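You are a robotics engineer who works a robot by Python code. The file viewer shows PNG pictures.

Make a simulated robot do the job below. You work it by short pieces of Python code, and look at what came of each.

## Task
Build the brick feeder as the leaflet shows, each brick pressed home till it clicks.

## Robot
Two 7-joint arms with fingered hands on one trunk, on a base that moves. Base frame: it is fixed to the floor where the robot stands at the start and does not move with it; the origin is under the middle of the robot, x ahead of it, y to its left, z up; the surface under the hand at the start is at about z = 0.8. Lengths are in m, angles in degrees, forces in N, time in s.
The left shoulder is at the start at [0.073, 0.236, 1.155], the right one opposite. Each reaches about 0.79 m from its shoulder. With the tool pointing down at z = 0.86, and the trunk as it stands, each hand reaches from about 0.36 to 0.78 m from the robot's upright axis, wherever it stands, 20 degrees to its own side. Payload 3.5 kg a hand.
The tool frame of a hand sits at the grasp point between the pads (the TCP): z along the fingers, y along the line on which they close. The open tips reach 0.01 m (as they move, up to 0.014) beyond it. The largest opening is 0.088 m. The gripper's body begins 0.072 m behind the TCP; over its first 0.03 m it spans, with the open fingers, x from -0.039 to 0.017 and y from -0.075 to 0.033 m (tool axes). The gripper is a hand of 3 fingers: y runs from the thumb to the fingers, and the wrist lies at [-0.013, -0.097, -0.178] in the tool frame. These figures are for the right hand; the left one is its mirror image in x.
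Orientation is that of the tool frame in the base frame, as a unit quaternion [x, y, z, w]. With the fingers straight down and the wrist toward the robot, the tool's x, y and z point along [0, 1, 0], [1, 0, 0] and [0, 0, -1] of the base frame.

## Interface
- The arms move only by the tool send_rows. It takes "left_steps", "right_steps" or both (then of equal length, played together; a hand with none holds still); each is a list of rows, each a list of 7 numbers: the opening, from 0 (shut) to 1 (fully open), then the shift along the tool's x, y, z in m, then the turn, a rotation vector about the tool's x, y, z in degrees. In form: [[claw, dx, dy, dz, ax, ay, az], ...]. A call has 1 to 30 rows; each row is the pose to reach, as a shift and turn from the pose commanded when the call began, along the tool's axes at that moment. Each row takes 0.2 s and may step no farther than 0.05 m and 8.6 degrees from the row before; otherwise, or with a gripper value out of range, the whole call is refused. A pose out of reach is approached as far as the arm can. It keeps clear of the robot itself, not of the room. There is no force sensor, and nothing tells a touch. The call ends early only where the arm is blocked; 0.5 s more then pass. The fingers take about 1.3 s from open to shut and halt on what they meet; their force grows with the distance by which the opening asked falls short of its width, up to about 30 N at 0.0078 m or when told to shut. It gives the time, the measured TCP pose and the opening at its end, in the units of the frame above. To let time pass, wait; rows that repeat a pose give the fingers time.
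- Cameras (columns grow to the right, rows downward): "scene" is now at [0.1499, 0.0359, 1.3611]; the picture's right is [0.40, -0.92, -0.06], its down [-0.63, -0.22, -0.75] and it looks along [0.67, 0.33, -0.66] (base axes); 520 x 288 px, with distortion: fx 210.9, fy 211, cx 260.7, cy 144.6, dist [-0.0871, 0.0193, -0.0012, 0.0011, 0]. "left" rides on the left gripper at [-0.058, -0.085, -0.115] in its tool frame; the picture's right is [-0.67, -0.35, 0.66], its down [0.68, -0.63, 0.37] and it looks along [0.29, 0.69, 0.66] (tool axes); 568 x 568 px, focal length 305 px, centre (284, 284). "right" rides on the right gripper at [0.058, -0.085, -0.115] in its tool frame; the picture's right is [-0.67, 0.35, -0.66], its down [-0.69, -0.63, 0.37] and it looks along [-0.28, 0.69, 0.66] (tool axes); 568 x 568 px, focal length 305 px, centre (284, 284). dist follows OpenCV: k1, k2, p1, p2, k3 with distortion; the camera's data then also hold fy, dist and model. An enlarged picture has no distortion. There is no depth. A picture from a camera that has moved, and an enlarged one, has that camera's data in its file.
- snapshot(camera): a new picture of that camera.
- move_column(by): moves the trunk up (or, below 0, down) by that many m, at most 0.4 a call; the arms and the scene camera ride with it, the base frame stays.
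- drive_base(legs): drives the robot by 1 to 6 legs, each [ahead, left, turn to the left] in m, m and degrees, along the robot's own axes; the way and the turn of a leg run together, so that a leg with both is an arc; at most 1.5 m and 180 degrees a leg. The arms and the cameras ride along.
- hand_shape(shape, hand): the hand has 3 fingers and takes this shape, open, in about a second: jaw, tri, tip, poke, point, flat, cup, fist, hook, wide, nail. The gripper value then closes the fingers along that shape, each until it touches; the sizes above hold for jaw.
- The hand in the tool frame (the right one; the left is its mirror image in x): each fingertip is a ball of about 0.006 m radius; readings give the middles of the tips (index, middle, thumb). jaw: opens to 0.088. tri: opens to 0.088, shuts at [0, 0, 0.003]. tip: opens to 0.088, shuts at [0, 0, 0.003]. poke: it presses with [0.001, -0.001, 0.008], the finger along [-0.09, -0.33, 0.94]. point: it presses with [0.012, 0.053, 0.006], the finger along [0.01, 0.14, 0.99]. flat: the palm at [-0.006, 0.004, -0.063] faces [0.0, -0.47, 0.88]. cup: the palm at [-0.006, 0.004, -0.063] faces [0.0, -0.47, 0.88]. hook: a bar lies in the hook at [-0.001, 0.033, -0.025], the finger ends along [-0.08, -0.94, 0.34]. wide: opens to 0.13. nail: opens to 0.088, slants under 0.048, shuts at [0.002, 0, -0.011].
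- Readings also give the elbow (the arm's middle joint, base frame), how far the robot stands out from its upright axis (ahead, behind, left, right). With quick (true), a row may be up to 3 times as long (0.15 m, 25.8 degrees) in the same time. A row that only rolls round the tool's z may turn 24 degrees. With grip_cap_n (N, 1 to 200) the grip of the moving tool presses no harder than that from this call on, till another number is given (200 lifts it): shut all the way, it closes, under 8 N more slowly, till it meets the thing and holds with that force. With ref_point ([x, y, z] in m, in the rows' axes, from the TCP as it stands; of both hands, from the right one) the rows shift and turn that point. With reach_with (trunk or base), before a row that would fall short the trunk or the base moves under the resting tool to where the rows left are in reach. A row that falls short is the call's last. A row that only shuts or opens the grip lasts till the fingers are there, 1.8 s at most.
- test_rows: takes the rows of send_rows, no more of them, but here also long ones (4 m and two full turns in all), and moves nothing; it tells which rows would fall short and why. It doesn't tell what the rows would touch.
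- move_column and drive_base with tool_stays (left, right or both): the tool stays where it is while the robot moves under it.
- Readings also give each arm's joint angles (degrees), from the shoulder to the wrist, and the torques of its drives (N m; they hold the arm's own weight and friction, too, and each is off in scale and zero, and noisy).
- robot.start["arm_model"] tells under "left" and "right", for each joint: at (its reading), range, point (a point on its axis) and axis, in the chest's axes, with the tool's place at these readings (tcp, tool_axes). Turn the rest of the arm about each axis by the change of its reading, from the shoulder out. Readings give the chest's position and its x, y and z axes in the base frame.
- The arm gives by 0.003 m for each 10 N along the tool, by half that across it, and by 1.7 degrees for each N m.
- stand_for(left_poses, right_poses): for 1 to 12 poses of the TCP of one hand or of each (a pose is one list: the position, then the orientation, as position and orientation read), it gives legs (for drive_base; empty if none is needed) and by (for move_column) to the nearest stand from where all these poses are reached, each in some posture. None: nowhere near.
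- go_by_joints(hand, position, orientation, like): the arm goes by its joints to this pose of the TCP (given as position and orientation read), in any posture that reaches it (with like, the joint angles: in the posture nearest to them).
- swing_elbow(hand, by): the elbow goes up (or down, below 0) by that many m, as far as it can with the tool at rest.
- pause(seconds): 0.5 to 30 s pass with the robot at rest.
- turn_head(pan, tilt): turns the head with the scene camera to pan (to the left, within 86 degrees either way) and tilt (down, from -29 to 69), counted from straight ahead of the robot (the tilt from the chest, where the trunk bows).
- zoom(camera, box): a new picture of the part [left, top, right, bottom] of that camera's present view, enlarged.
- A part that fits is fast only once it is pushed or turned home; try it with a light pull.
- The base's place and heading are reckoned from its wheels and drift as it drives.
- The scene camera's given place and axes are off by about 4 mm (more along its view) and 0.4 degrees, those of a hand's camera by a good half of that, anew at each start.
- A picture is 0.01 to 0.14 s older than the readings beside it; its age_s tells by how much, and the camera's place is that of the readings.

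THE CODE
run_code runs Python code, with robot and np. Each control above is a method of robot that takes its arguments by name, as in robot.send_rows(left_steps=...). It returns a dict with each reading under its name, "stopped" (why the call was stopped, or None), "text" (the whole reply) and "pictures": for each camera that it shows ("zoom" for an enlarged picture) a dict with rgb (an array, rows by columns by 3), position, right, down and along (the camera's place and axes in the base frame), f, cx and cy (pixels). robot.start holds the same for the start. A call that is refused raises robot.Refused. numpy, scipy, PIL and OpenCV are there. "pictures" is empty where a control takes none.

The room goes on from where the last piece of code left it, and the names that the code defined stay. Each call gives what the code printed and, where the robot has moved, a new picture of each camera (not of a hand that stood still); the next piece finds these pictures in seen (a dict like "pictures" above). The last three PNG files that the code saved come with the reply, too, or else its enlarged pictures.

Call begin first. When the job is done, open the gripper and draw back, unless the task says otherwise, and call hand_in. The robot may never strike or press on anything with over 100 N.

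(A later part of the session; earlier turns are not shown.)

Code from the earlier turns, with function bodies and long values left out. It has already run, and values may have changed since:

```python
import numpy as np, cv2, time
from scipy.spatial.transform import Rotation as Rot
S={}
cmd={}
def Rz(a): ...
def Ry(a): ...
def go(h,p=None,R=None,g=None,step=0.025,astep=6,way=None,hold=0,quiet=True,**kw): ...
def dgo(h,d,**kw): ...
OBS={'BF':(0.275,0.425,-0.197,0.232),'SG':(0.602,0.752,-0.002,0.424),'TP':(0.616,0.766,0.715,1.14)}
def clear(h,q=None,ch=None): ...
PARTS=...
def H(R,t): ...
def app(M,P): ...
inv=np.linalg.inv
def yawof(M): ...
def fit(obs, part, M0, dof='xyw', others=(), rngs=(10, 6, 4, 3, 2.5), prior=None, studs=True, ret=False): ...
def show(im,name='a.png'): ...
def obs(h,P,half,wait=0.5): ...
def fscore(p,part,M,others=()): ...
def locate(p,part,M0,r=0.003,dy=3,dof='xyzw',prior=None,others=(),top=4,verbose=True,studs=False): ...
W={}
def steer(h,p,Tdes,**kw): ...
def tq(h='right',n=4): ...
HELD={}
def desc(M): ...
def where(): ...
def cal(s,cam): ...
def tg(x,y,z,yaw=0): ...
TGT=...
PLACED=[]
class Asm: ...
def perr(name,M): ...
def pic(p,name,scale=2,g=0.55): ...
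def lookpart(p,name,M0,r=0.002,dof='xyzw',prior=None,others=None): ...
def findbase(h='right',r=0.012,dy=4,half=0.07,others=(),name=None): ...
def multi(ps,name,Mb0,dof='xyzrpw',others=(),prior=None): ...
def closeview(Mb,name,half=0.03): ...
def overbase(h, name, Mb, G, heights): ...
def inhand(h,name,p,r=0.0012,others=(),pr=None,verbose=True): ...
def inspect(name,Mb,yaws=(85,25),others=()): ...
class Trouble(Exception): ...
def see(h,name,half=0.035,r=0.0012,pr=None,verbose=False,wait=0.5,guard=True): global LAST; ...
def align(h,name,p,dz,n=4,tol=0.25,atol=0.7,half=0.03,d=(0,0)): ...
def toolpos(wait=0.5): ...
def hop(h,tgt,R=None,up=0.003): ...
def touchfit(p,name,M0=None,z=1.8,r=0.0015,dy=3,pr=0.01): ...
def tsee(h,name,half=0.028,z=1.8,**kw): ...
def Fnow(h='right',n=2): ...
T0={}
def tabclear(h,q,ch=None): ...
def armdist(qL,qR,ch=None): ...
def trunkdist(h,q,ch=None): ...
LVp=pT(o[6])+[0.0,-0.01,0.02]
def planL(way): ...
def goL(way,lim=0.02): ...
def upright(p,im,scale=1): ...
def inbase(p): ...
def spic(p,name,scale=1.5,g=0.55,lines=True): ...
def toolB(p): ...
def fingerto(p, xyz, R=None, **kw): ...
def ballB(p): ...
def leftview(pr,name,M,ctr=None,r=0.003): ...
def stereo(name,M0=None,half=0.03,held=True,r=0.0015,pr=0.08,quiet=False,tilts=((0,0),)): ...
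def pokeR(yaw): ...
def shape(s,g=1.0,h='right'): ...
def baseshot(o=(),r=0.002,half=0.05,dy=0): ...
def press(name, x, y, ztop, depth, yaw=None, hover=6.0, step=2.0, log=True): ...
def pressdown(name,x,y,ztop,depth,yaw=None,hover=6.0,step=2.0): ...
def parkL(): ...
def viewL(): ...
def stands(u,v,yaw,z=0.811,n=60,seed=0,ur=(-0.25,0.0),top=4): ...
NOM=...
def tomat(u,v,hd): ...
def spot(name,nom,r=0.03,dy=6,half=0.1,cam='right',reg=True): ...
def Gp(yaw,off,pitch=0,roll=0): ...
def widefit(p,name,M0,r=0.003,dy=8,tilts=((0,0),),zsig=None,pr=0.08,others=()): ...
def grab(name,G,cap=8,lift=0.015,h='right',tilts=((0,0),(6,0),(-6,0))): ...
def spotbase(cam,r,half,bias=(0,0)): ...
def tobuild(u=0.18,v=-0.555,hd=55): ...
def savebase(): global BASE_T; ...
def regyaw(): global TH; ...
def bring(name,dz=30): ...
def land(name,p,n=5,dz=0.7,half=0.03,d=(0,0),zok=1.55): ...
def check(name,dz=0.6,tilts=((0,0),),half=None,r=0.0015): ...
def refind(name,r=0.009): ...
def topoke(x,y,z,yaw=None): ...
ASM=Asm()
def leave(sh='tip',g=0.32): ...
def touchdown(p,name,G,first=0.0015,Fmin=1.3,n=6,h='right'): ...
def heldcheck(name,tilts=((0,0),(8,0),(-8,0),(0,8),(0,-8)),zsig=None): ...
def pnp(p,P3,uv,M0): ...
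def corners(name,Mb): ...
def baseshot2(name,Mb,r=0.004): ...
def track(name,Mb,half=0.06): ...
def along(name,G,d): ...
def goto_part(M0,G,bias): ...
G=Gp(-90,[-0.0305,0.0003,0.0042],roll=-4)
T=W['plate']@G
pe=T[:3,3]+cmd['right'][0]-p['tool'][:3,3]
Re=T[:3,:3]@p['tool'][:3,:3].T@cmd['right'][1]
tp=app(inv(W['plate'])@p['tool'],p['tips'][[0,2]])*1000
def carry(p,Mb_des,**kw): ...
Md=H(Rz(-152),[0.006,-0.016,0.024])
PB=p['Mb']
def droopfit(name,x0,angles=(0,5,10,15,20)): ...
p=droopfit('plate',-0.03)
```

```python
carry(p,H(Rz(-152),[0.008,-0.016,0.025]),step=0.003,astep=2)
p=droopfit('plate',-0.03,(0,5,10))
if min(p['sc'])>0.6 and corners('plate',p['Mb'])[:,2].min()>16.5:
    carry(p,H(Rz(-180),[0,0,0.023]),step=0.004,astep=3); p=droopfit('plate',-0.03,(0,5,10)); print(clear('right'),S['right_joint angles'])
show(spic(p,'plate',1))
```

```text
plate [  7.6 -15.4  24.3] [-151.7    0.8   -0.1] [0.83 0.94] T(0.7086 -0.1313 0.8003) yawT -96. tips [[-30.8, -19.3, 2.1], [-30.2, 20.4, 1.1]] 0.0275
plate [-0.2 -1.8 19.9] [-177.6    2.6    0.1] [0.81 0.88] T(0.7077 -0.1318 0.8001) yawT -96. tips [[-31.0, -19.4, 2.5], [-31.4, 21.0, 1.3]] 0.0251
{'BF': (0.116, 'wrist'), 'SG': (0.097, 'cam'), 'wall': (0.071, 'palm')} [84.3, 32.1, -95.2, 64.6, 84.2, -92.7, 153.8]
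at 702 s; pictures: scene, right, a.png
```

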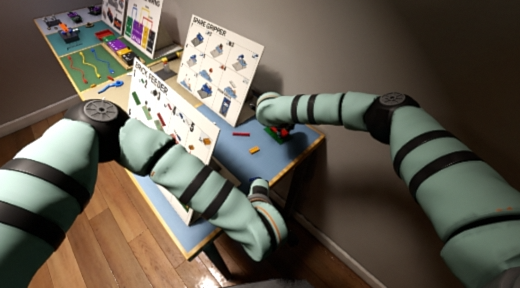

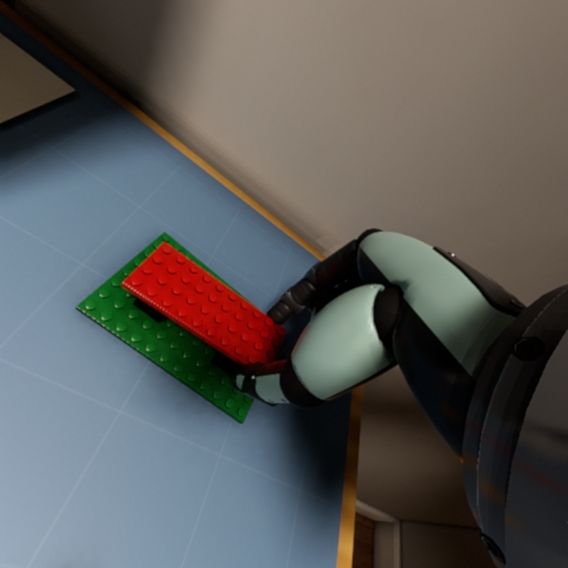

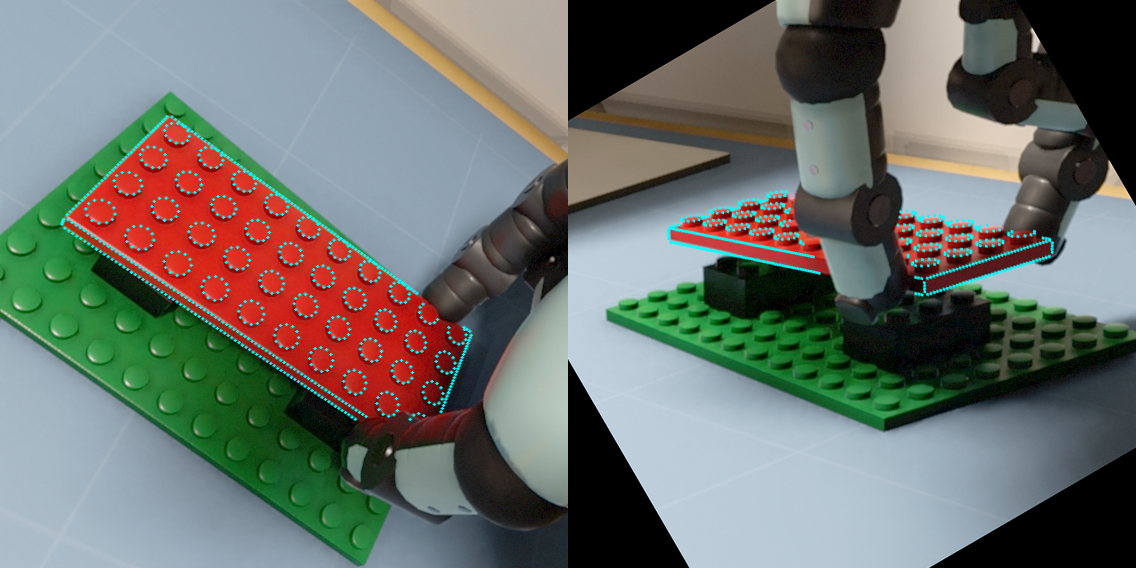

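```python
carry(p,H(Rz(-180),[0,0,0.0175]),step=0.003,astep=2); p=droopfit('plate',-0.03,(0,4)); print(perr('plate',p['M']))
carry(p,H(Rz(-180),[0,0,0.0162]),step=0.003,astep=2); p=droopfit('plate',-0.03,(0,4)); print(perr('plate',p['M'])); T0['right']=tq(n=2)
carry(p,H(Rz(-180),[0,0,0.0141]),step=0.003,astep=2); p=droopfit('plate',-0.03,(0,-3)); print(perr('plate',p['M']),Fnow())
show(spic(p,'plate',1))
```

```text
plate [ 0.2  0.2 18.2] [179.8  -0.    0.8] [0.8  0.88] T(0.7087 -0.1310 0.8009) yawT -96. tips [[-31.1, -19.0, 0.6], [-30.8, 20.3, 1.1]] 0.026
(array([0.1709, 0.2448, 5.4093]), array([-0.7531,  0.0062, -0.1822]))
plate [ 0.   0.9 16.3] [178.2  -0.1   0. ] [0.81 0.88] T(0.7087 -0.1317 0.8002) yawT -96. tips [[-30.7, -19.0, 0.6], [-30.2, 20.1, 1.8]] 0.0254
(array([0.0225, 0.9493, 3.4751]), array([-0.0353,  0.0906, -1.7959]))
plate [-0.1  0.1 14.5] [-179.8   -0.4   -0.3] [0.82 0.88] T(0.7078 -0.1313 0.8005) yawT -97. tips [[-31.3, -20.1, 0.6], [-30.5, 20.1, 1.9]] 0.0254
(array([-0.128 ,  0.1192,  1.709 ]), array([0.2836, 0.3525, 0.179 ])) [-0.2 -0.2  0.1]
at 708 s; pictures: scene, right, a.png
```

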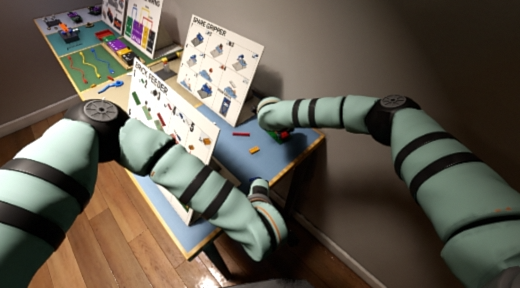

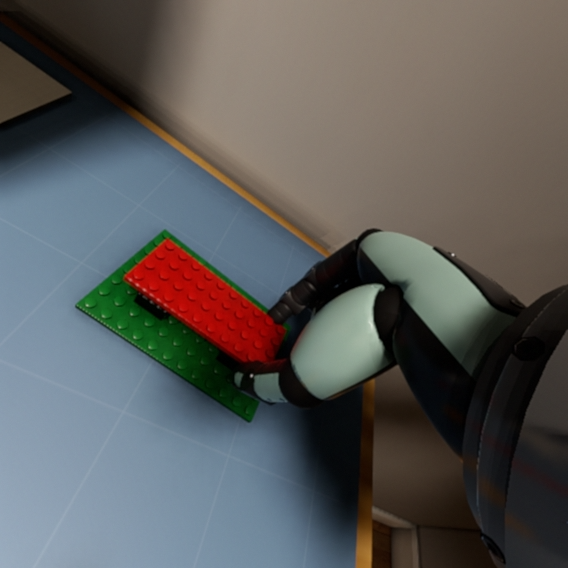

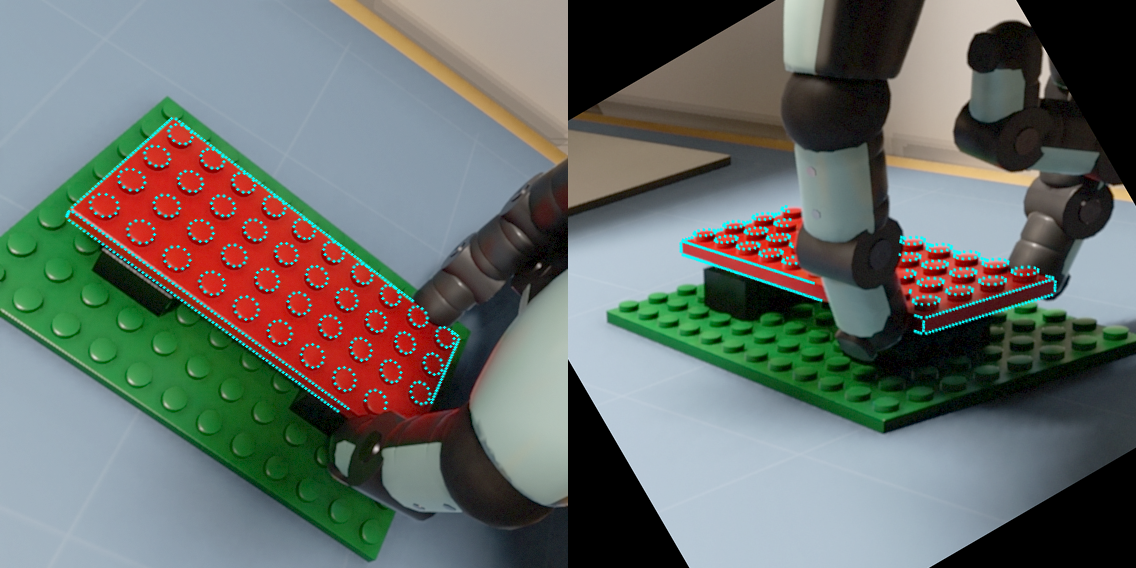

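```python
go('right',g=0.46,hold=1); dgo('right',[0,0,0.02],step=0.006)
p=track('plate',tg(0,0,1.4)@TGT['plate']); print(perr('plate',p['M']))
show(spic(p,'plate',1))
```

```text
plate [-0.1  0.1 14.5] [-179.8   -0.2   -0.5] [0.81 0.87] base T(0.7085 -0.1310 0.8000) yawT -96. ball [30.9 26.3 35.6]
(array([-0.0509,  0.1163,  1.7455]), array([0.5169, 0.2038, 0.1531]))
at 711 s; pictures: scene, right, a.png
```

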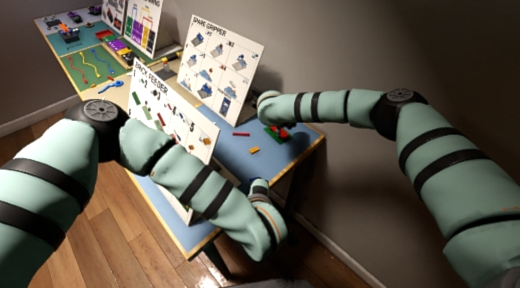

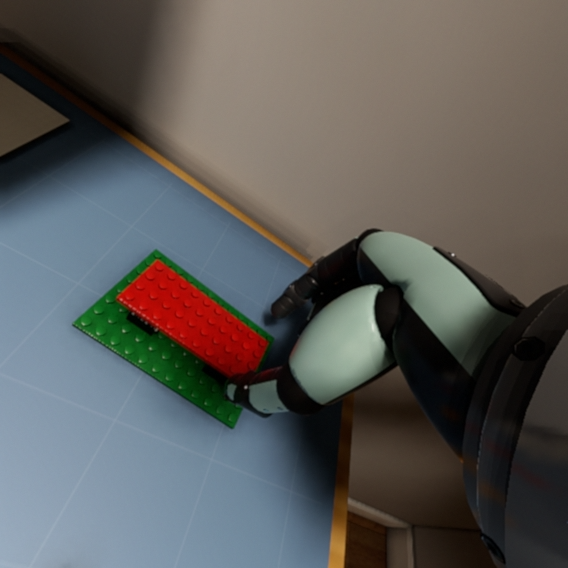

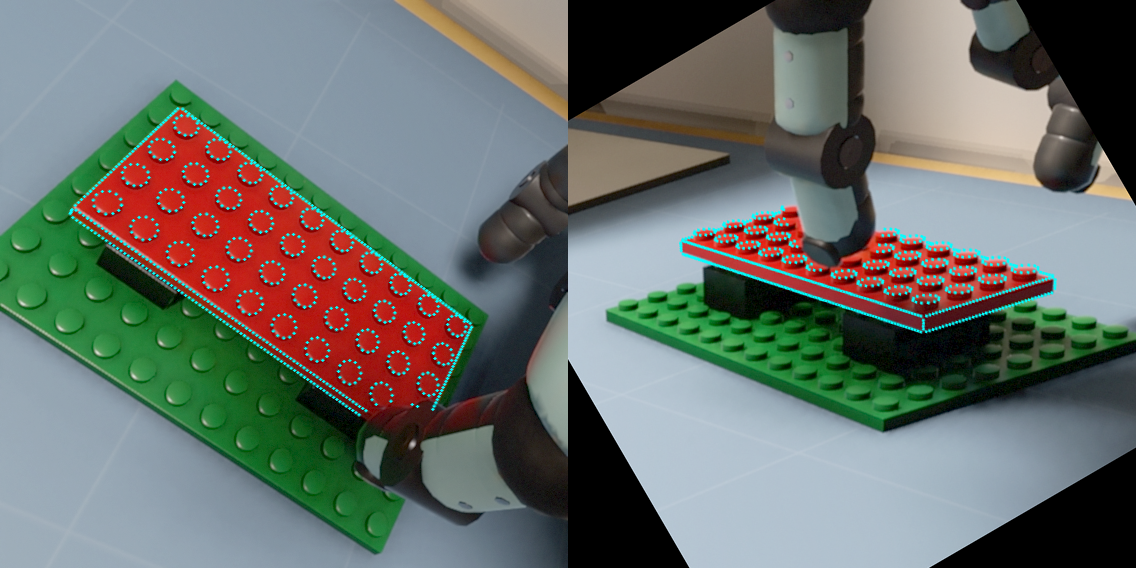

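```python
dgo('right',[0,0,0.02]); go('right',g=0.3,hold=1)
topoke(4,-4,48)
press('plate',4,-4,19.3,5.0); dgo('right',[0,0,0.012])
def chk(name,Mb=None):
    refind(name); p=track(name,TGT[name]@tg(0,0,0.8) if Mb is None else Mb); c=corners(name,p['Mb']); n=len(c)//2
    print('   err',np.round(perr(name,p['M']),2).tolist(),'gap at corners',np.round(c[[0,1,n,n+1],2]-TGT[name][2,3]*1000,2),'at',c[[0,1,n,n+1],:2].round().astype(int).tolist()); return p
p=chk('plate'); show(spic(p,'plate',1))
```

```text
plan q [  79.   52. -100.   74.    7.   -5.  101.] err 0.0 {'BF': (0.11, 'wrist'), 'SG': (0.11, 'palm'), 'wall': (0.042, 'wrist')}
arrived q [78.8, 52.5, -98.7, 75.9, 7.6, -6.5, 99.6] {'BF': (0.122, 'wrist'), 'SG': (0.112, 'palm'), 'wall': (0.044, 'wrist')}
right at [ 0.6921 -0.0376  0.8253] err mm [-1.5 -0.5  4.4] deg [ 0.27 -0.21 -0.06] w 0.0002 elbow [0.7285, -0.4312, 1.119]
press (4, -4) depth 5.0 F [-0.2 -0.2 -5.4] tip [ 1.9 -0.9  2. ] sb 0.75
plate [-0.2  0.1 14. ] [-180.    -0.1   -0.2] [0.84 0.88] base T(0.7091 -0.1304 0.8002) yawT -96. ball [ 6.6 -3.7 43.2]
   err [[-0.21, 0.11, 1.22], [0.17, 0.13, 0.03]] gap at corners [1.2 1.4 1.1 1.3] at [[40, 16], [-40, 16], [40, -16], [-40, -16]]
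at 726 s; pictures: scene, right, a.png
```

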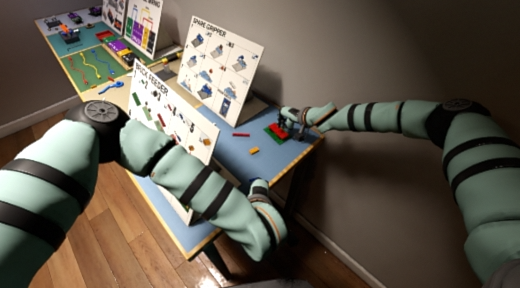

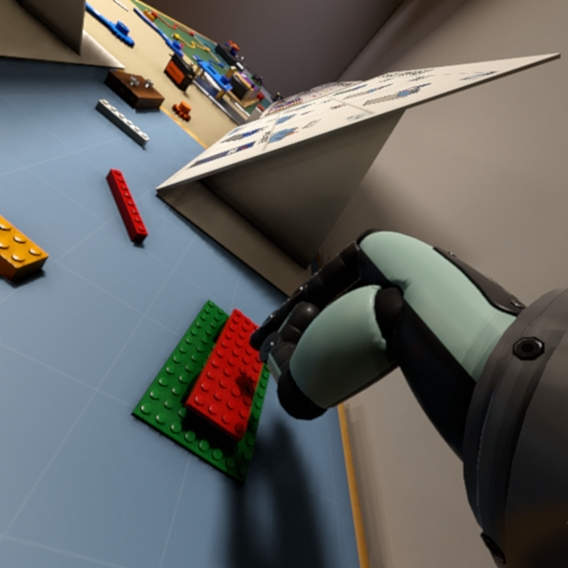

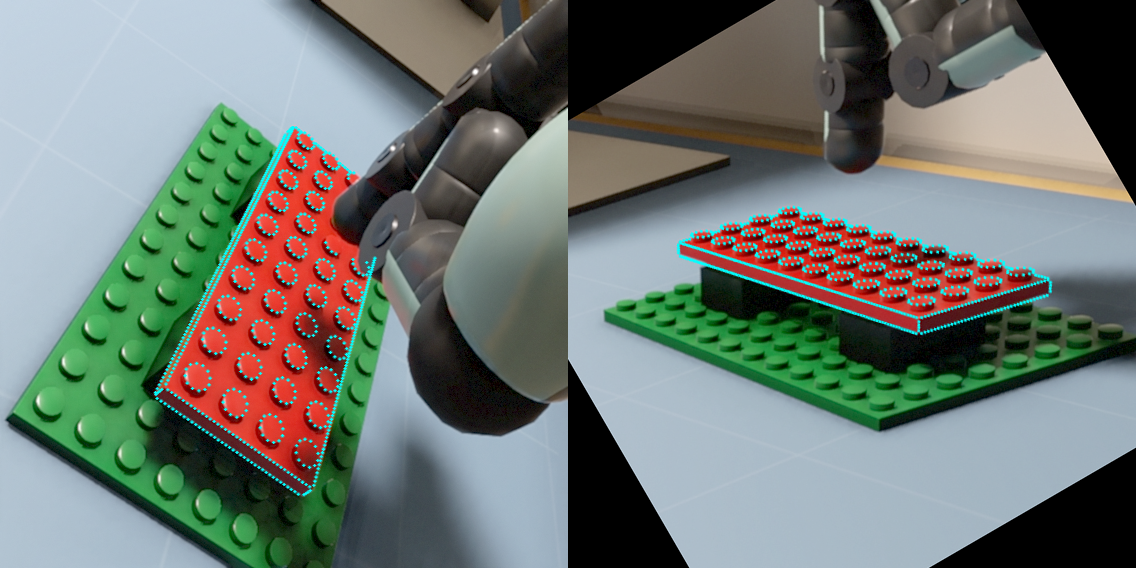

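```python
import inspect, glob
import re
src={}
for i in range(1,34):
    t=open(f'lib{i}.py').read()
    for m in re.finditer(r'^def (\w+)\(.*?(?=^\S|\Z)',t,flags=re.S|re.M):
        pass
    import ast
    try:
        tr=ast.parse(t)
    except Exception as e:
        print(i,e); continue
    for n in tr.body:
        if isinstance(n,(ast.FunctionDef,ast.ClassDef)):
            src[n.name]=(i,ast.get_source_segment(t,n))
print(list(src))
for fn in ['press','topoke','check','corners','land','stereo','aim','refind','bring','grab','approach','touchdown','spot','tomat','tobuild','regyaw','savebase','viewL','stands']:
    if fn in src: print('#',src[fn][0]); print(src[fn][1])
```

```text
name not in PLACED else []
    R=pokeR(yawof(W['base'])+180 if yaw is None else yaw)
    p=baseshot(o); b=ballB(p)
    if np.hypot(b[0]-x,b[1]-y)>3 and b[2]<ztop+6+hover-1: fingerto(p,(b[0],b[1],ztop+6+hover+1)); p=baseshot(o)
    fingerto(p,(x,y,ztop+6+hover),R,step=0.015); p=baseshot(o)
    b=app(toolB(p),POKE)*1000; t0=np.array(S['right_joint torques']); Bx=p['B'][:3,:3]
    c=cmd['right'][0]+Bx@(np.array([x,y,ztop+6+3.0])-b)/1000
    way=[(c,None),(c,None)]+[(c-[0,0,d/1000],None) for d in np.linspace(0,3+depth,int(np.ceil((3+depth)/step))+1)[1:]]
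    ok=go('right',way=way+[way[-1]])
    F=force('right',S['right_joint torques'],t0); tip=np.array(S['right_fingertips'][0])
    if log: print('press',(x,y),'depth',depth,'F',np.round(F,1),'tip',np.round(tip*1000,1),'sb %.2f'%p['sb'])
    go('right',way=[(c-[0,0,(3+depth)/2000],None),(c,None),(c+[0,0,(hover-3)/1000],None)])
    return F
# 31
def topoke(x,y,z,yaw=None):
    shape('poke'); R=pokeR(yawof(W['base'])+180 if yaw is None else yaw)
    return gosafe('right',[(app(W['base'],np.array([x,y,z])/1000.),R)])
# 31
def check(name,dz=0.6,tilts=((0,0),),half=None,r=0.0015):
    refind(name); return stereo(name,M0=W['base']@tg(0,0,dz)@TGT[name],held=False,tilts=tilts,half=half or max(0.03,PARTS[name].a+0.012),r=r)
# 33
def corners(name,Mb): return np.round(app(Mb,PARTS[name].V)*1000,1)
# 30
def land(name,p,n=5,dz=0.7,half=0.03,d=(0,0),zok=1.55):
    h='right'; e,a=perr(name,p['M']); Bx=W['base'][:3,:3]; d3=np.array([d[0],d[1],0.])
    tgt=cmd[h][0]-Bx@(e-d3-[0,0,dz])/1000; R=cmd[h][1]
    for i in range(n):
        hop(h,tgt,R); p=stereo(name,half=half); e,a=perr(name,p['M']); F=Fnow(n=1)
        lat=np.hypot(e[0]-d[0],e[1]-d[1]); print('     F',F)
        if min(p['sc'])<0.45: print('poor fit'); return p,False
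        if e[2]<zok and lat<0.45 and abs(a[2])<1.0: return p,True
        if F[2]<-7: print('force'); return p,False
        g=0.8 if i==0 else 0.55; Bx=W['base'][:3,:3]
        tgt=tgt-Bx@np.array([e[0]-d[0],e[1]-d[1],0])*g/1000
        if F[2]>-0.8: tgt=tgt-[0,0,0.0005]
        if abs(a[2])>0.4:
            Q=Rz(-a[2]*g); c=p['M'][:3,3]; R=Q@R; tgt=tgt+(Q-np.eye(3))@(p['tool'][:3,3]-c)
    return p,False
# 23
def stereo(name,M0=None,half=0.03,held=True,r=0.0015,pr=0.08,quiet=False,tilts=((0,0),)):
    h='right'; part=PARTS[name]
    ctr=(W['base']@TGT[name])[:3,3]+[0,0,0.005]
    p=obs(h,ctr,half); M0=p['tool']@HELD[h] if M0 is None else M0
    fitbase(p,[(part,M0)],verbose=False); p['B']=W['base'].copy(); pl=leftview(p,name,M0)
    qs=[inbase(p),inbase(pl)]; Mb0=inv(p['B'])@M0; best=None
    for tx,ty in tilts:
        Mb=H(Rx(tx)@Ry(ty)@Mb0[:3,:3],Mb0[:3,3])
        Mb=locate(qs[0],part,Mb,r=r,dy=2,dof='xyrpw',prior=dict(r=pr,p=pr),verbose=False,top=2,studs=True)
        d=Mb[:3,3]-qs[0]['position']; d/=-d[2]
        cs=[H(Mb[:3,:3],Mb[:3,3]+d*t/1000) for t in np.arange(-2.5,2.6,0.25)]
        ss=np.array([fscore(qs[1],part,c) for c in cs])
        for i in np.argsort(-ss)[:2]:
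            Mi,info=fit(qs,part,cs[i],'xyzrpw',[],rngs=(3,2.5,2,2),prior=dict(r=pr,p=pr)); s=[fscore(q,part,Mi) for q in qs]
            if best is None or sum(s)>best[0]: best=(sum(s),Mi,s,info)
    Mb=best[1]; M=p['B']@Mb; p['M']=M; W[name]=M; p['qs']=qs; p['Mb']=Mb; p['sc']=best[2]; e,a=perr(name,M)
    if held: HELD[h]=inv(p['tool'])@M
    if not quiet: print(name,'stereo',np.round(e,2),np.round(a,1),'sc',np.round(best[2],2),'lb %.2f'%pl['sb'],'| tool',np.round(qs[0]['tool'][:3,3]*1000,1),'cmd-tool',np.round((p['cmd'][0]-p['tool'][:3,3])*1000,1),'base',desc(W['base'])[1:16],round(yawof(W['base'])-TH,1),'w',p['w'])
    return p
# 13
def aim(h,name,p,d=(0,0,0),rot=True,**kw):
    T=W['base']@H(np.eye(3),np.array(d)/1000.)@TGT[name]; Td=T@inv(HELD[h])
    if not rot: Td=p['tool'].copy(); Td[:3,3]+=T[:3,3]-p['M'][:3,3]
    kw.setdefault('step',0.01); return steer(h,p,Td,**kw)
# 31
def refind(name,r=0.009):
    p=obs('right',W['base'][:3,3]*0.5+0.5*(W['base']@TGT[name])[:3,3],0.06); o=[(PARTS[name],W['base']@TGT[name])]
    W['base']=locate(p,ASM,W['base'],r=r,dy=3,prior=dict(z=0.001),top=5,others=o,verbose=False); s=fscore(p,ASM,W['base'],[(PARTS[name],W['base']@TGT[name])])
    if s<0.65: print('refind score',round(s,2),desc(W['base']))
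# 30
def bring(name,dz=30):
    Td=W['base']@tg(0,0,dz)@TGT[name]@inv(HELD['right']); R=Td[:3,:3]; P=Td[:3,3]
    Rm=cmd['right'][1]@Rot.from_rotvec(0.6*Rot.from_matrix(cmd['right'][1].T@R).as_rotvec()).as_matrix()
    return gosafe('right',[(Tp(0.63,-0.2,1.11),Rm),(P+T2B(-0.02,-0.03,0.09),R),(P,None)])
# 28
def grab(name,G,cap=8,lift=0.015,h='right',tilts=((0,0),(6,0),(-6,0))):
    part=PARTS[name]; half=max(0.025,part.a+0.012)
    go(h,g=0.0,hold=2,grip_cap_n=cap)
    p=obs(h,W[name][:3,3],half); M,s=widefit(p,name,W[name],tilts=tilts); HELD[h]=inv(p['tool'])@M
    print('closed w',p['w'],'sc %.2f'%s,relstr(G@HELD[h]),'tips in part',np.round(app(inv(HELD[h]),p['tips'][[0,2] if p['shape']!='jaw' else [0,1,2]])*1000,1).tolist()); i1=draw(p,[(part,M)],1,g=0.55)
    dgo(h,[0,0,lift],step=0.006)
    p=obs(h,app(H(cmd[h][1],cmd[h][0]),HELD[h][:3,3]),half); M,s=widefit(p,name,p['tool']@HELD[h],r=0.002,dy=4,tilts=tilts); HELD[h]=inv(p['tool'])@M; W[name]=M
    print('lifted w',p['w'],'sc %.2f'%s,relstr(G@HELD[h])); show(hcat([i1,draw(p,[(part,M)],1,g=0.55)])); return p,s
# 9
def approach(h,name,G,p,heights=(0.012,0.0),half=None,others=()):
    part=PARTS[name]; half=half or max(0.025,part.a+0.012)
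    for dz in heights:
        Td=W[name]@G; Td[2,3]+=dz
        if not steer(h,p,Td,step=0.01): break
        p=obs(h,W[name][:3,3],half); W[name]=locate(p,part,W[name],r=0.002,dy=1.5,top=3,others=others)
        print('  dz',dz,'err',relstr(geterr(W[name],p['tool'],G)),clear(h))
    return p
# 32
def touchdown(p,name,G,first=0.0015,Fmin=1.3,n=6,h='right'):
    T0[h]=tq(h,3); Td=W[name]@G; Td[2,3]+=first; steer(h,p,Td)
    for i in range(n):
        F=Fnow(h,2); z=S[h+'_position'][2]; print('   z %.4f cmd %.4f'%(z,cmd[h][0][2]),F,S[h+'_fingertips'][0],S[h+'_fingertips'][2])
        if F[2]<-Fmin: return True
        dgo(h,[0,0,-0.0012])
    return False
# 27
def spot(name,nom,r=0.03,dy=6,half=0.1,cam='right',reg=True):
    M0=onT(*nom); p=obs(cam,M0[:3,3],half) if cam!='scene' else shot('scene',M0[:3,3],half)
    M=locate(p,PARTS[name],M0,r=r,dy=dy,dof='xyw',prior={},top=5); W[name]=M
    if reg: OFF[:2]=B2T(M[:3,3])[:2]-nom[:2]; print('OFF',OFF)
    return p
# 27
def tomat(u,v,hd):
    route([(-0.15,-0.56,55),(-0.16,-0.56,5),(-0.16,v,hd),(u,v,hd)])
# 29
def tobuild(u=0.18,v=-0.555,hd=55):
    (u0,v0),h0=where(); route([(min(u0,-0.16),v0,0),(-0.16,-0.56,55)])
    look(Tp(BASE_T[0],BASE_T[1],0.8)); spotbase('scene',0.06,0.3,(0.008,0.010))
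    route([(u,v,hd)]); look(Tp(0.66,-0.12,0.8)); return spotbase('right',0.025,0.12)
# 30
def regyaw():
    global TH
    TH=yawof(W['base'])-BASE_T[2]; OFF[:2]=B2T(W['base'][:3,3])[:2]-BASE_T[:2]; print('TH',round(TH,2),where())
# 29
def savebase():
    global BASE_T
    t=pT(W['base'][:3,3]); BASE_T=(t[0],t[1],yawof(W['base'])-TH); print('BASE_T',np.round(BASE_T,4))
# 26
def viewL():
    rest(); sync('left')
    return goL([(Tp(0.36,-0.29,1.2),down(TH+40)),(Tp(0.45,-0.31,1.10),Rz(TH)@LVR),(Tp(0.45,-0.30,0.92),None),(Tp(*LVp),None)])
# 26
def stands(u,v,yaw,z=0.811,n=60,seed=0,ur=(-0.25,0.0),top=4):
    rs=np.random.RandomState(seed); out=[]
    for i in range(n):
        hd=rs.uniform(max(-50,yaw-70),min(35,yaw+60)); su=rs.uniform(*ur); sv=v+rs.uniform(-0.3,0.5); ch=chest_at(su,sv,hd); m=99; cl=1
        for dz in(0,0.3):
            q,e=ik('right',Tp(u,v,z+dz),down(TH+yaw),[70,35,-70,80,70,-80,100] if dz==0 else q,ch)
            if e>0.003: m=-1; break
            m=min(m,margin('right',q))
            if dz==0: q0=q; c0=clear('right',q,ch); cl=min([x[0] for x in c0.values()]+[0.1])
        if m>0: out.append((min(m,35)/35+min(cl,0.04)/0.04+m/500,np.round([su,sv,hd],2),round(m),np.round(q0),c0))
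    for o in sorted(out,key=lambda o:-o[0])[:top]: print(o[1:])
at 726 s; pictures: none, as the robot has not moved
```

```python
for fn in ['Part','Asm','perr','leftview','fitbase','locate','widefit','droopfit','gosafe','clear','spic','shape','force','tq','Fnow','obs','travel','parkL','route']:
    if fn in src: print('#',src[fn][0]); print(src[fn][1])
print({k:np.round(v[:3,3]*1000,1).tolist()+[round(yawof(v))] for k,v in TGT.items()})
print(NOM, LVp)
```

```text
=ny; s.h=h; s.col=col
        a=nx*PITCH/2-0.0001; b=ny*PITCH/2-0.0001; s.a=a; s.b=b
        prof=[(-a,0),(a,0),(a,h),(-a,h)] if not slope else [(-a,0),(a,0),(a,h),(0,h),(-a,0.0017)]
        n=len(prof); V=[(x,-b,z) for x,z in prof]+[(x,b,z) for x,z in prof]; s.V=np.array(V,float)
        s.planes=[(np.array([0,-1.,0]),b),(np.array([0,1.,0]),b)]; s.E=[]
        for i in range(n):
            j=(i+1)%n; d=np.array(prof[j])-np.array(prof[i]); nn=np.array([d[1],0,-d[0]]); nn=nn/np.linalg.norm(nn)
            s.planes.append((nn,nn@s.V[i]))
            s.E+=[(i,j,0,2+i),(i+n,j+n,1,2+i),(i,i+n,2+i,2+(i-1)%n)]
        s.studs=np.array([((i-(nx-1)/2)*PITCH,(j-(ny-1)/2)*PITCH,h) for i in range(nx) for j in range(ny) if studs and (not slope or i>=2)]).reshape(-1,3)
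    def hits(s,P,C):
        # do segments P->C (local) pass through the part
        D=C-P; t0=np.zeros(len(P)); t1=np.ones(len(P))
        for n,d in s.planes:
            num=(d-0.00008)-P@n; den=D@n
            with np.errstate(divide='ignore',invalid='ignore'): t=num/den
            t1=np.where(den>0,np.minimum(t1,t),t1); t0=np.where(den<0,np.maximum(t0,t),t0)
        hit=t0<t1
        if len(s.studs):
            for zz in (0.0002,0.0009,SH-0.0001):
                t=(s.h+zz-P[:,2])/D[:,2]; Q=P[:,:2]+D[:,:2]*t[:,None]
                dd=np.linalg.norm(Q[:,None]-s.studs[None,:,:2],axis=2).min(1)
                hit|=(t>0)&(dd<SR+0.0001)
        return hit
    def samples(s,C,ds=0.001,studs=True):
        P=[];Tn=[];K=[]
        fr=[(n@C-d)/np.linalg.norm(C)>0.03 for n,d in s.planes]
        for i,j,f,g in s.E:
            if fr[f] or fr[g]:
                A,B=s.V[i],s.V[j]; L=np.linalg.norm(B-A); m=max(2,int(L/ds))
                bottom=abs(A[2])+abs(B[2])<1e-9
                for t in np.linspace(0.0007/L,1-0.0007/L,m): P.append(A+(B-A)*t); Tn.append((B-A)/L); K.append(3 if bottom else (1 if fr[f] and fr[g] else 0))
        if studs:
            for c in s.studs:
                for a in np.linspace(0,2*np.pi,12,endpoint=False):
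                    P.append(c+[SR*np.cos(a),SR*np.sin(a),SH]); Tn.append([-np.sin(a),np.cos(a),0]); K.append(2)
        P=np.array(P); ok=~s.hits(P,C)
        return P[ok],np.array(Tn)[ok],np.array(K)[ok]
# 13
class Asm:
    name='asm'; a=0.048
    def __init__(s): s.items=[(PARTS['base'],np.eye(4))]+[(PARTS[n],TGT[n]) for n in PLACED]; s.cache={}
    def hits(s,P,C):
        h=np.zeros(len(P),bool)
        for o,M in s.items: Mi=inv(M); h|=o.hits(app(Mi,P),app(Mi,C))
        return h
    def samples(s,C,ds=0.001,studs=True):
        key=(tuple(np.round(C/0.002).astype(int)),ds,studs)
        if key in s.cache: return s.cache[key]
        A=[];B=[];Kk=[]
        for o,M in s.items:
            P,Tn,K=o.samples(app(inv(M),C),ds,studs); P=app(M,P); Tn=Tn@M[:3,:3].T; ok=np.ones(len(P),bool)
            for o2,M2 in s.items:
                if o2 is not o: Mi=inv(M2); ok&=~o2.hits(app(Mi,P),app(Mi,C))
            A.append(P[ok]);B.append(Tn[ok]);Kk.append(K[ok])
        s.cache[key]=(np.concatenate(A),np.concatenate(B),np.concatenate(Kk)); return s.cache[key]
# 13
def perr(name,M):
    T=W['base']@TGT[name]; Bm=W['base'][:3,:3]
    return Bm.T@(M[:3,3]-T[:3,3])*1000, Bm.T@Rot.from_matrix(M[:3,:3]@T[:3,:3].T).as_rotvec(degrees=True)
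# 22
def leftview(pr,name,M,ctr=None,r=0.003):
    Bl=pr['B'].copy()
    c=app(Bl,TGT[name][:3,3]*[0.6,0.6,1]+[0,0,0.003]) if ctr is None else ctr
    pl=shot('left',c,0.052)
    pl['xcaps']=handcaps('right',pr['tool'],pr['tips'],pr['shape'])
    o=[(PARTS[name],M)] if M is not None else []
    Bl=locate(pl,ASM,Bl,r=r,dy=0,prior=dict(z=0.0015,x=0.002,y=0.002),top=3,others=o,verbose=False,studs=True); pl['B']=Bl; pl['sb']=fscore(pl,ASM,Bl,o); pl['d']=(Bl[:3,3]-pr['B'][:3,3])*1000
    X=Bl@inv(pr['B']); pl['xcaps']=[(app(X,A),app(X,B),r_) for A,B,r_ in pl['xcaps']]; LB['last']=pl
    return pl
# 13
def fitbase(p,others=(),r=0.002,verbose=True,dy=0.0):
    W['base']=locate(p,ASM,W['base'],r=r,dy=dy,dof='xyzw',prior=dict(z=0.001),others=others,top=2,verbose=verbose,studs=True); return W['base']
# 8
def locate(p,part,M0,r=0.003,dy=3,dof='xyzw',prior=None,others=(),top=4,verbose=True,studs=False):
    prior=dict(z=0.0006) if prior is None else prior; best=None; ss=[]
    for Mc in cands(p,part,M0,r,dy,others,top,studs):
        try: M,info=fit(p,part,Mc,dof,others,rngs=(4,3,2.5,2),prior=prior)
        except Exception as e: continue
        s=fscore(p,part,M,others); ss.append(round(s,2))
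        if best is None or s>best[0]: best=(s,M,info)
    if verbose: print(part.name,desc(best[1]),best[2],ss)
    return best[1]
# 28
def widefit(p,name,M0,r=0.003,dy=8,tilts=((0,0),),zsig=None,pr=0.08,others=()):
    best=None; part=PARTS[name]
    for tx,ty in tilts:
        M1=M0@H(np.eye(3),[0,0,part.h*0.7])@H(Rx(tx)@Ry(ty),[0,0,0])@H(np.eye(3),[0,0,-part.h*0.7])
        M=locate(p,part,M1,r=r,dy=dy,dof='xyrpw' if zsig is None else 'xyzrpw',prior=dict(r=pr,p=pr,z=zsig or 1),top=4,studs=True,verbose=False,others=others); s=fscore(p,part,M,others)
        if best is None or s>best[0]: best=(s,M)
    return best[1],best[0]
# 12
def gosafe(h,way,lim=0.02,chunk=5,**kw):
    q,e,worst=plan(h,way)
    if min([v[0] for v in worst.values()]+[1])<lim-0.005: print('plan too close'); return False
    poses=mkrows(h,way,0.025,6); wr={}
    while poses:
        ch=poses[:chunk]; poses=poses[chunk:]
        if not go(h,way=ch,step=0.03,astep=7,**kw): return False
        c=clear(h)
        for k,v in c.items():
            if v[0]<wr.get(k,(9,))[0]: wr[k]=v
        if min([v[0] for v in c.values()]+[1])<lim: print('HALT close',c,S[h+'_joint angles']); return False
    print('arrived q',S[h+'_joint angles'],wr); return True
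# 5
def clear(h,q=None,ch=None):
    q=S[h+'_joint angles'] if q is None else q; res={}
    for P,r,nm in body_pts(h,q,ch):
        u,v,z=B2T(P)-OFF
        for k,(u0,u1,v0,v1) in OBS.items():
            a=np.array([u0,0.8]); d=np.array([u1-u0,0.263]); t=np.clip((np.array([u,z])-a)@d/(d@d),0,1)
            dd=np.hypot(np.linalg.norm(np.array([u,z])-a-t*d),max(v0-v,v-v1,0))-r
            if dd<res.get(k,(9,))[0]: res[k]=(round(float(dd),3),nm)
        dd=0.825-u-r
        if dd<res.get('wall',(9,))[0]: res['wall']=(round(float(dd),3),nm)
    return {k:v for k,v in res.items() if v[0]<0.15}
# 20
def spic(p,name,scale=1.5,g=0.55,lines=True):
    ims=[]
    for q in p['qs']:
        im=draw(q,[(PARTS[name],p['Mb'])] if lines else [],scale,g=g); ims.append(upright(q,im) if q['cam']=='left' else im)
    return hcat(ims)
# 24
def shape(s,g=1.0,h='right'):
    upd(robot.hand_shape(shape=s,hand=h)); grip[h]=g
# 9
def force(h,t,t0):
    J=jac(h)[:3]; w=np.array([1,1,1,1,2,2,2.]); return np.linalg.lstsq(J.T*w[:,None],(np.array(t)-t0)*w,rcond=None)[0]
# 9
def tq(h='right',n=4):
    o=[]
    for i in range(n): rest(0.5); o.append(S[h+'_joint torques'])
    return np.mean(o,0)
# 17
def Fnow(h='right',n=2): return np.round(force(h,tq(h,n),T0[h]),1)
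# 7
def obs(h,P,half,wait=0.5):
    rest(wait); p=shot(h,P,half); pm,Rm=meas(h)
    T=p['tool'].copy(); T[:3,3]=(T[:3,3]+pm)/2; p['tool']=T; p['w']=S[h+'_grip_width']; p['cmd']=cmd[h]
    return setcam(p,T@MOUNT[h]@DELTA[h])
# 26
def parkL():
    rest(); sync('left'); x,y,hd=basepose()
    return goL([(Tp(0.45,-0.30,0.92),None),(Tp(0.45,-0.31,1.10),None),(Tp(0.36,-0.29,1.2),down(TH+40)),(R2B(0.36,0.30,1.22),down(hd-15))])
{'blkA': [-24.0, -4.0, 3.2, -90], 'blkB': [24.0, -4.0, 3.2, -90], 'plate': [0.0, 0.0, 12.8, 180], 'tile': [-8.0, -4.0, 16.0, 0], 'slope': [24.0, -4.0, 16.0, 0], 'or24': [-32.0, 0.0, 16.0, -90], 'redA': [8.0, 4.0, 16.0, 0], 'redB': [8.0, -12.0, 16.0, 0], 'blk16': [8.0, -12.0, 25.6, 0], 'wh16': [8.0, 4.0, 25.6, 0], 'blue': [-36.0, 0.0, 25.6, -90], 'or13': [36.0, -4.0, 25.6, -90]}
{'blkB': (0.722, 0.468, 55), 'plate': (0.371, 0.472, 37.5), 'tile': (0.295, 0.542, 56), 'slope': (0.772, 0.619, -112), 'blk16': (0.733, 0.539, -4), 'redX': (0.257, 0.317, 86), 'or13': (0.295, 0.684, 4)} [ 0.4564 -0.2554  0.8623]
at 726 s; pictures: none, as the robot has not moved
```

```python
from PIL import Image
def tiny(): Image.new('RGB',(8,8)).save('t.png')
for x in (-24,24):
    press('plate',x,-4,18.5,11)
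dgo('right',[0,0,0.012])
p=chk('plate'); show(spic(p,'plate',1.2))
```

```text
right at [ 0.6914 -0.0088  0.8251] err mm [-2.8 -0.5 10.3] deg [0.61 0.29 0.02] w 0.0002 elbow [0.7085, -0.4051, 1.1105]
press (-24, -4) depth 11 F [  0.3   2.9 -19. ] tip [ 2.4 -0.2  3.2] sb 0.79
right at [ 0.6937 -0.0563  0.8244] err mm [-0.4  0.1 10.7] deg [0.68 0.07 0.14] w 0.0002 elbow [0.7378, -0.449, 1.1116]
press (24, -4) depth 11 F [ -0.6   1.5 -20.6] tip [2.7 0.9 3. ] sb 0.78
right at [ 0.6961 -0.0575  0.8448] err mm [ 2.  -1.1  2.1] deg [ 0.09 -0.16  0.13] w 0.0002 elbow [0.745, -0.4478, 1.1396]
plate [-0.2  0.  12.9] [-180.    -0.5    0.1] [0.85 0.89] base T(0.7107 -0.1295 0.8001) yawT -96. ball [26.3 -3.6 40.7]
   err [[-0.18, 0.05, 0.11], [-0.14, 0.48, 0.01]] gap at corners [-0.3  0.4 -0.2  0.5] at [[40, 16], [-40, 16], [40, -16], [-40, -16]]
at 739 s; pictures: scene, right, a.png
```

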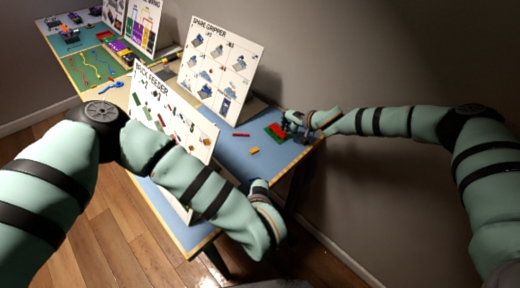

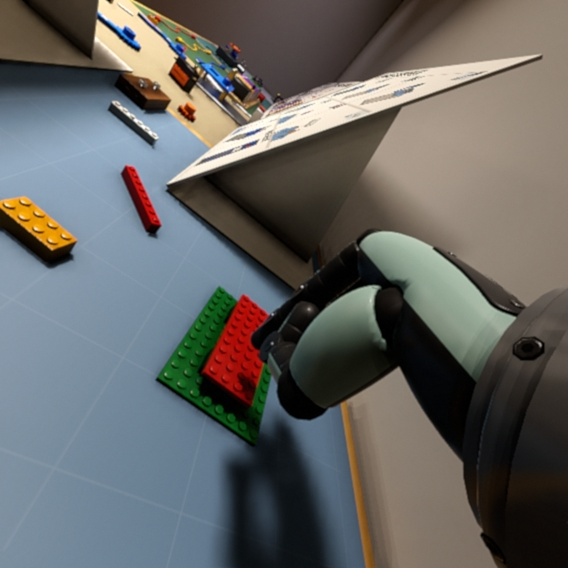

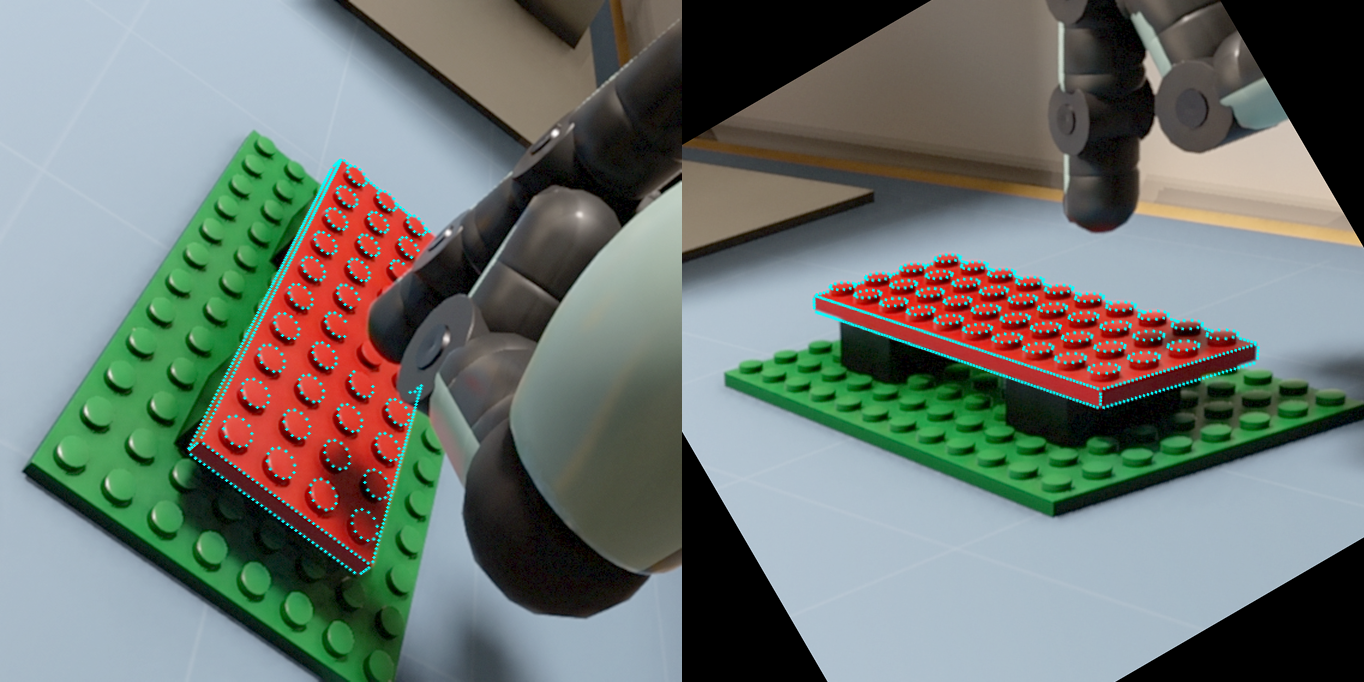

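```python
press('plate',-24,-4,18.0,16)
dgo('right',[0,0,0.012])
p=chk('plate'); a=spic(p,'plate',1.0)
press('plate',24,-4,17.5,16)
dgo('right',[0,0,0.012])
p=chk('plate'); show(spic(p,'plate',1.2,lines=False))
```

```text
right at [ 0.6951 -0.0082  0.8236] err mm [ 0.6 -1.4 15.3] deg [ 0.94  0.08 -0.07] w 0.0002 elbow [0.7043, -0.4013, 1.1078]
press (-24, -4) depth 16 F [ -0.4   3.3 -28.8] tip [ 2.6 -0.4  1.8] sb 0.79
plate [-0.1  0.1 12.7] [-179.9    0.     0.1] [0.85 0.88] base T(0.7113 -0.1298 0.8002) yawT -97. ball [-23.6  -4.2  40.5]
   err [[-0.08, 0.07, -0.07], [-0.09, -0.02, 0.11]] gap at corners [-0.1 -0.1  0.  -0.1] at [[40, 16], [-40, 16], [40, -16], [-40, -16]]
right at [ 0.6966 -0.0546  0.8333] err mm [ 1.7 -1.2  2.4] deg [ 0.22  0.09 -0.02] w 0.0002 elbow [0.737, -0.4478, 1.1246]
right at [ 0.6935 -0.0562  0.8256] err mm [-0.4 -1.7 17.6] deg [ 0.91 -0.   -0.18] w 0.0002 elbow [0.735, -0.4479, 1.1093]
press (24, -4) depth 16 F [ -1.4   2.3 -31.9] tip [2.  1.3 2.1] sb 0.78
plate [-0.2  0.1 12.7] [-180.    -0.     0.2] [0.85 0.89] base T(0.7109 -0.1290 0.8003) yawT -97. ball [25.6 -5.  40.6]
   err [[-0.21, 0.12, -0.14], [-0.19, 0.04, 0.02]] gap at corners [-0.2 -0.2 -0.1 -0.1] at [[40, 16], [-40, 16], [40, -16], [-40, -16]]
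at 755 s; pictures: scene, a.png
```

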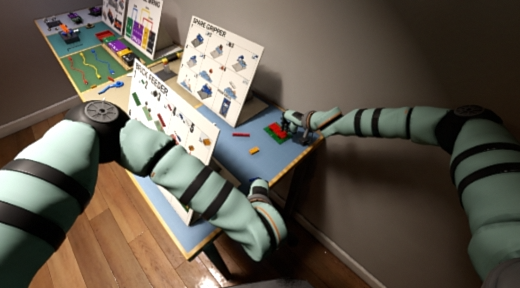

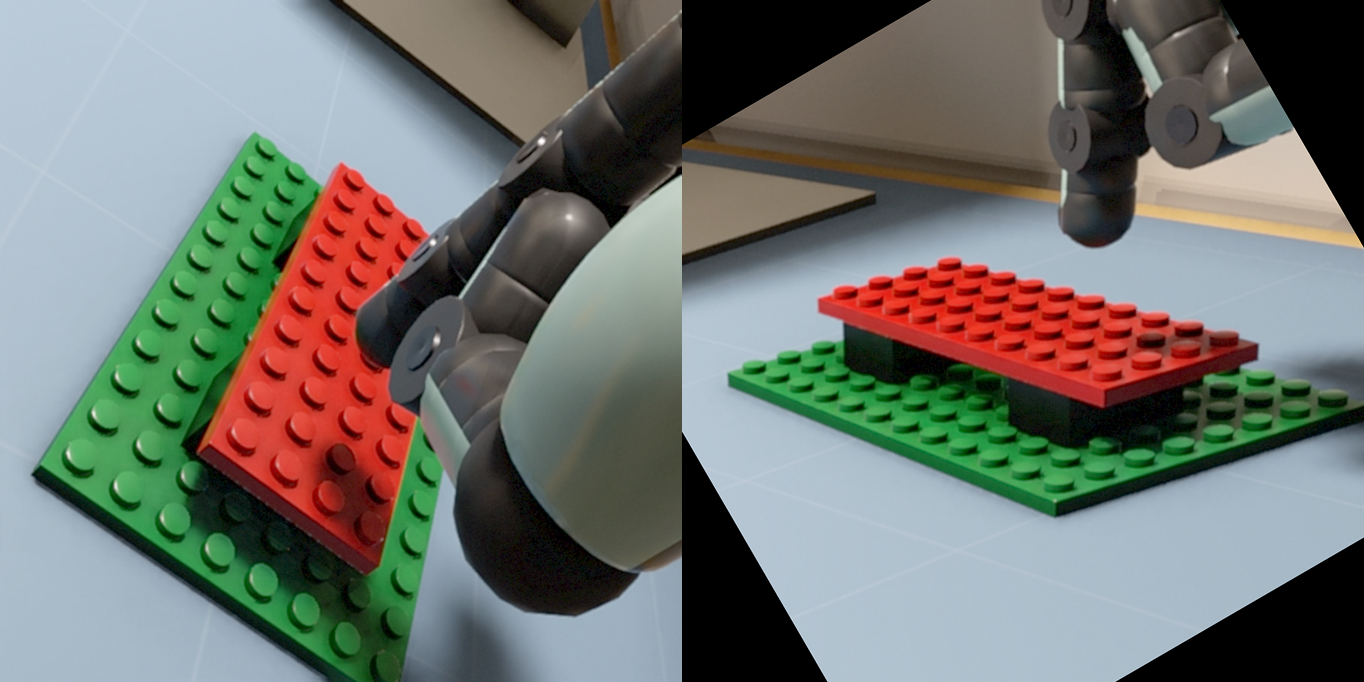

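```python
PLACED.append('plate'); ASM=Asm(); savebase()
for k,v in PARTS.items(): print(k,v.nx,v.ny,v.h,len(v.studs))
print(where())
print(OBS)
print(sorted(glob.glob('*.png')))
tiny()
```

```text
BASE_T [  0.7109  -0.129  -97.0439]
base 12 8 0.0032 96
blkA 3 2 0.0096 6
blkB 3 2 0.0096 6
plate 10 4 0.0032 40
tile 4 1 0.0032 0
slope 4 1 0.0096 2
or24 4 2 0.0096 8
redA 8 1 0.0096 8
redB 8 1 0.0096 8
blk16 6 1 0.0096 6
wh16 6 1 0.0096 6
blue 4 1 0.0032 4
or13 3 1 0.0096 3
(array([ 0.1853, -0.5649]), np.float64(55.0))
    caps=[(t,jt,0.0078),(jt,b,0.0095),(b+[0,0,-0.014],np.array([0,-0.04,-0.085]),0.015),(i,ji,0.0075),(ji,np.array([sx*0.005,0.035,-0.06]),0.009)]
    if shape in('jaw','tri'): caps+=[(m,m+[0,0.014,-0.01],0.0075),(m+[0,0.014,-0.01],np.array([-sx*0.01,0.035,-0.06]),0.009)]
    else: caps+=[(m+[0,0,0.005],m+[0,0.028,0.007],0.009)]
    return [(f(a),f(b),r) for a,b,r in caps]
{'BF': (0.275, 0.425, -0.197, 0.232), 'SG': (0.602, 0.752, -0.002, 0.424), 'TP': (0.616, 0.766, 0.715, 1.14)}
['a.png', 'b.png', 'c.png', 'z1.png', 'z2.png', 'z3.png']
at 755 s; pictures: t.png
```

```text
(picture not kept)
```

```python
print(leave('nail',0.21))
print(S['right_fingertips'],S['right_grip_width'])
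stands(0.295,0.542,-34,z=0.80)
tiny()
```

```text
plan q [ 123.   45. -137.   93.   81.  -28.   91.] err 0.0 {'SG': (0.124, 'palm'), 'wall': (0.043, 'wrist'), 'BF': (0.125, 'cam')}
right at [ 0.6607 -0.079   0.9613] err mm [-1.4 -2.7  1.3] deg [-0.07  0.25  0.28] w 0.0002 elbow [0.6659, -0.3945, 1.3255]
arrived q [122.5, 46.6, -135.3, 94.7, 80.1, -30.0, 91.5] {'SG': (0.128, 'palm'), 'wall': (0.06, 'wrist'), 'BF': (0.124, 'cam')}
right at [ 0.6607 -0.0788  0.9612] err mm [-1.4 -2.5  1.2] deg [-0.2   0.16  0.28] w 0.0193 elbow [0.6659, -0.3945, 1.3255]
ikerr 0.000 leaf 0.095 table 0.098 arm 0.071 trunk -0.000 margin 7 [ 88. 115. -43. 128. 138. -89.  56.]
left arrived [80.6, 115.5, -34.4, 127.3, 140.1, -89.2, 56.1] [0.15  0.383 0.357]
plan q [ 143.   55. -133.  101.  111.  -48.   79.] err 0.0 {'BF': (0.127, 'cam'), 'SG': (0.139, 'palm'), 'wall': (0.12, 'palm')}
arrived q [137.1, 60.4, -122.8, 103.1, 106.5, -56.6, 83.6] {'wall': (0.132, 'upper')}
plan q [ 154.   57. -126.  118.  116.  -67.  109.] err 0.0 {'wall': (0.143, 'palm')}
True
[[0.0032, 0.0158, -0.0117], [-0.0077, -0.0031, -0.04], [0.0018, -0.0159, -0.0117]] 0.0196
(array([ -0.11,   0.99, -42.86]), 52, array([ 70.,  29., -76.,  73.,  54., -64.,  83.]), {})
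(array([-0.24,  0.91, -5.43]), 46, array([ 55.,  56., -66.,  88.,  54., -77., 107.]), {})
(array([ -0.23,   0.8 , -18.52]), 44, array([ 69.,  27., -75.,  76.,  56., -86., 114.]), {})
(array([ -0.14,   0.96, -22.07]), 40, array([ 59.,  51., -72.,  93.,  52., -74., 102.]), {})
at 777 s; pictures: scene, right, left, t.png
```

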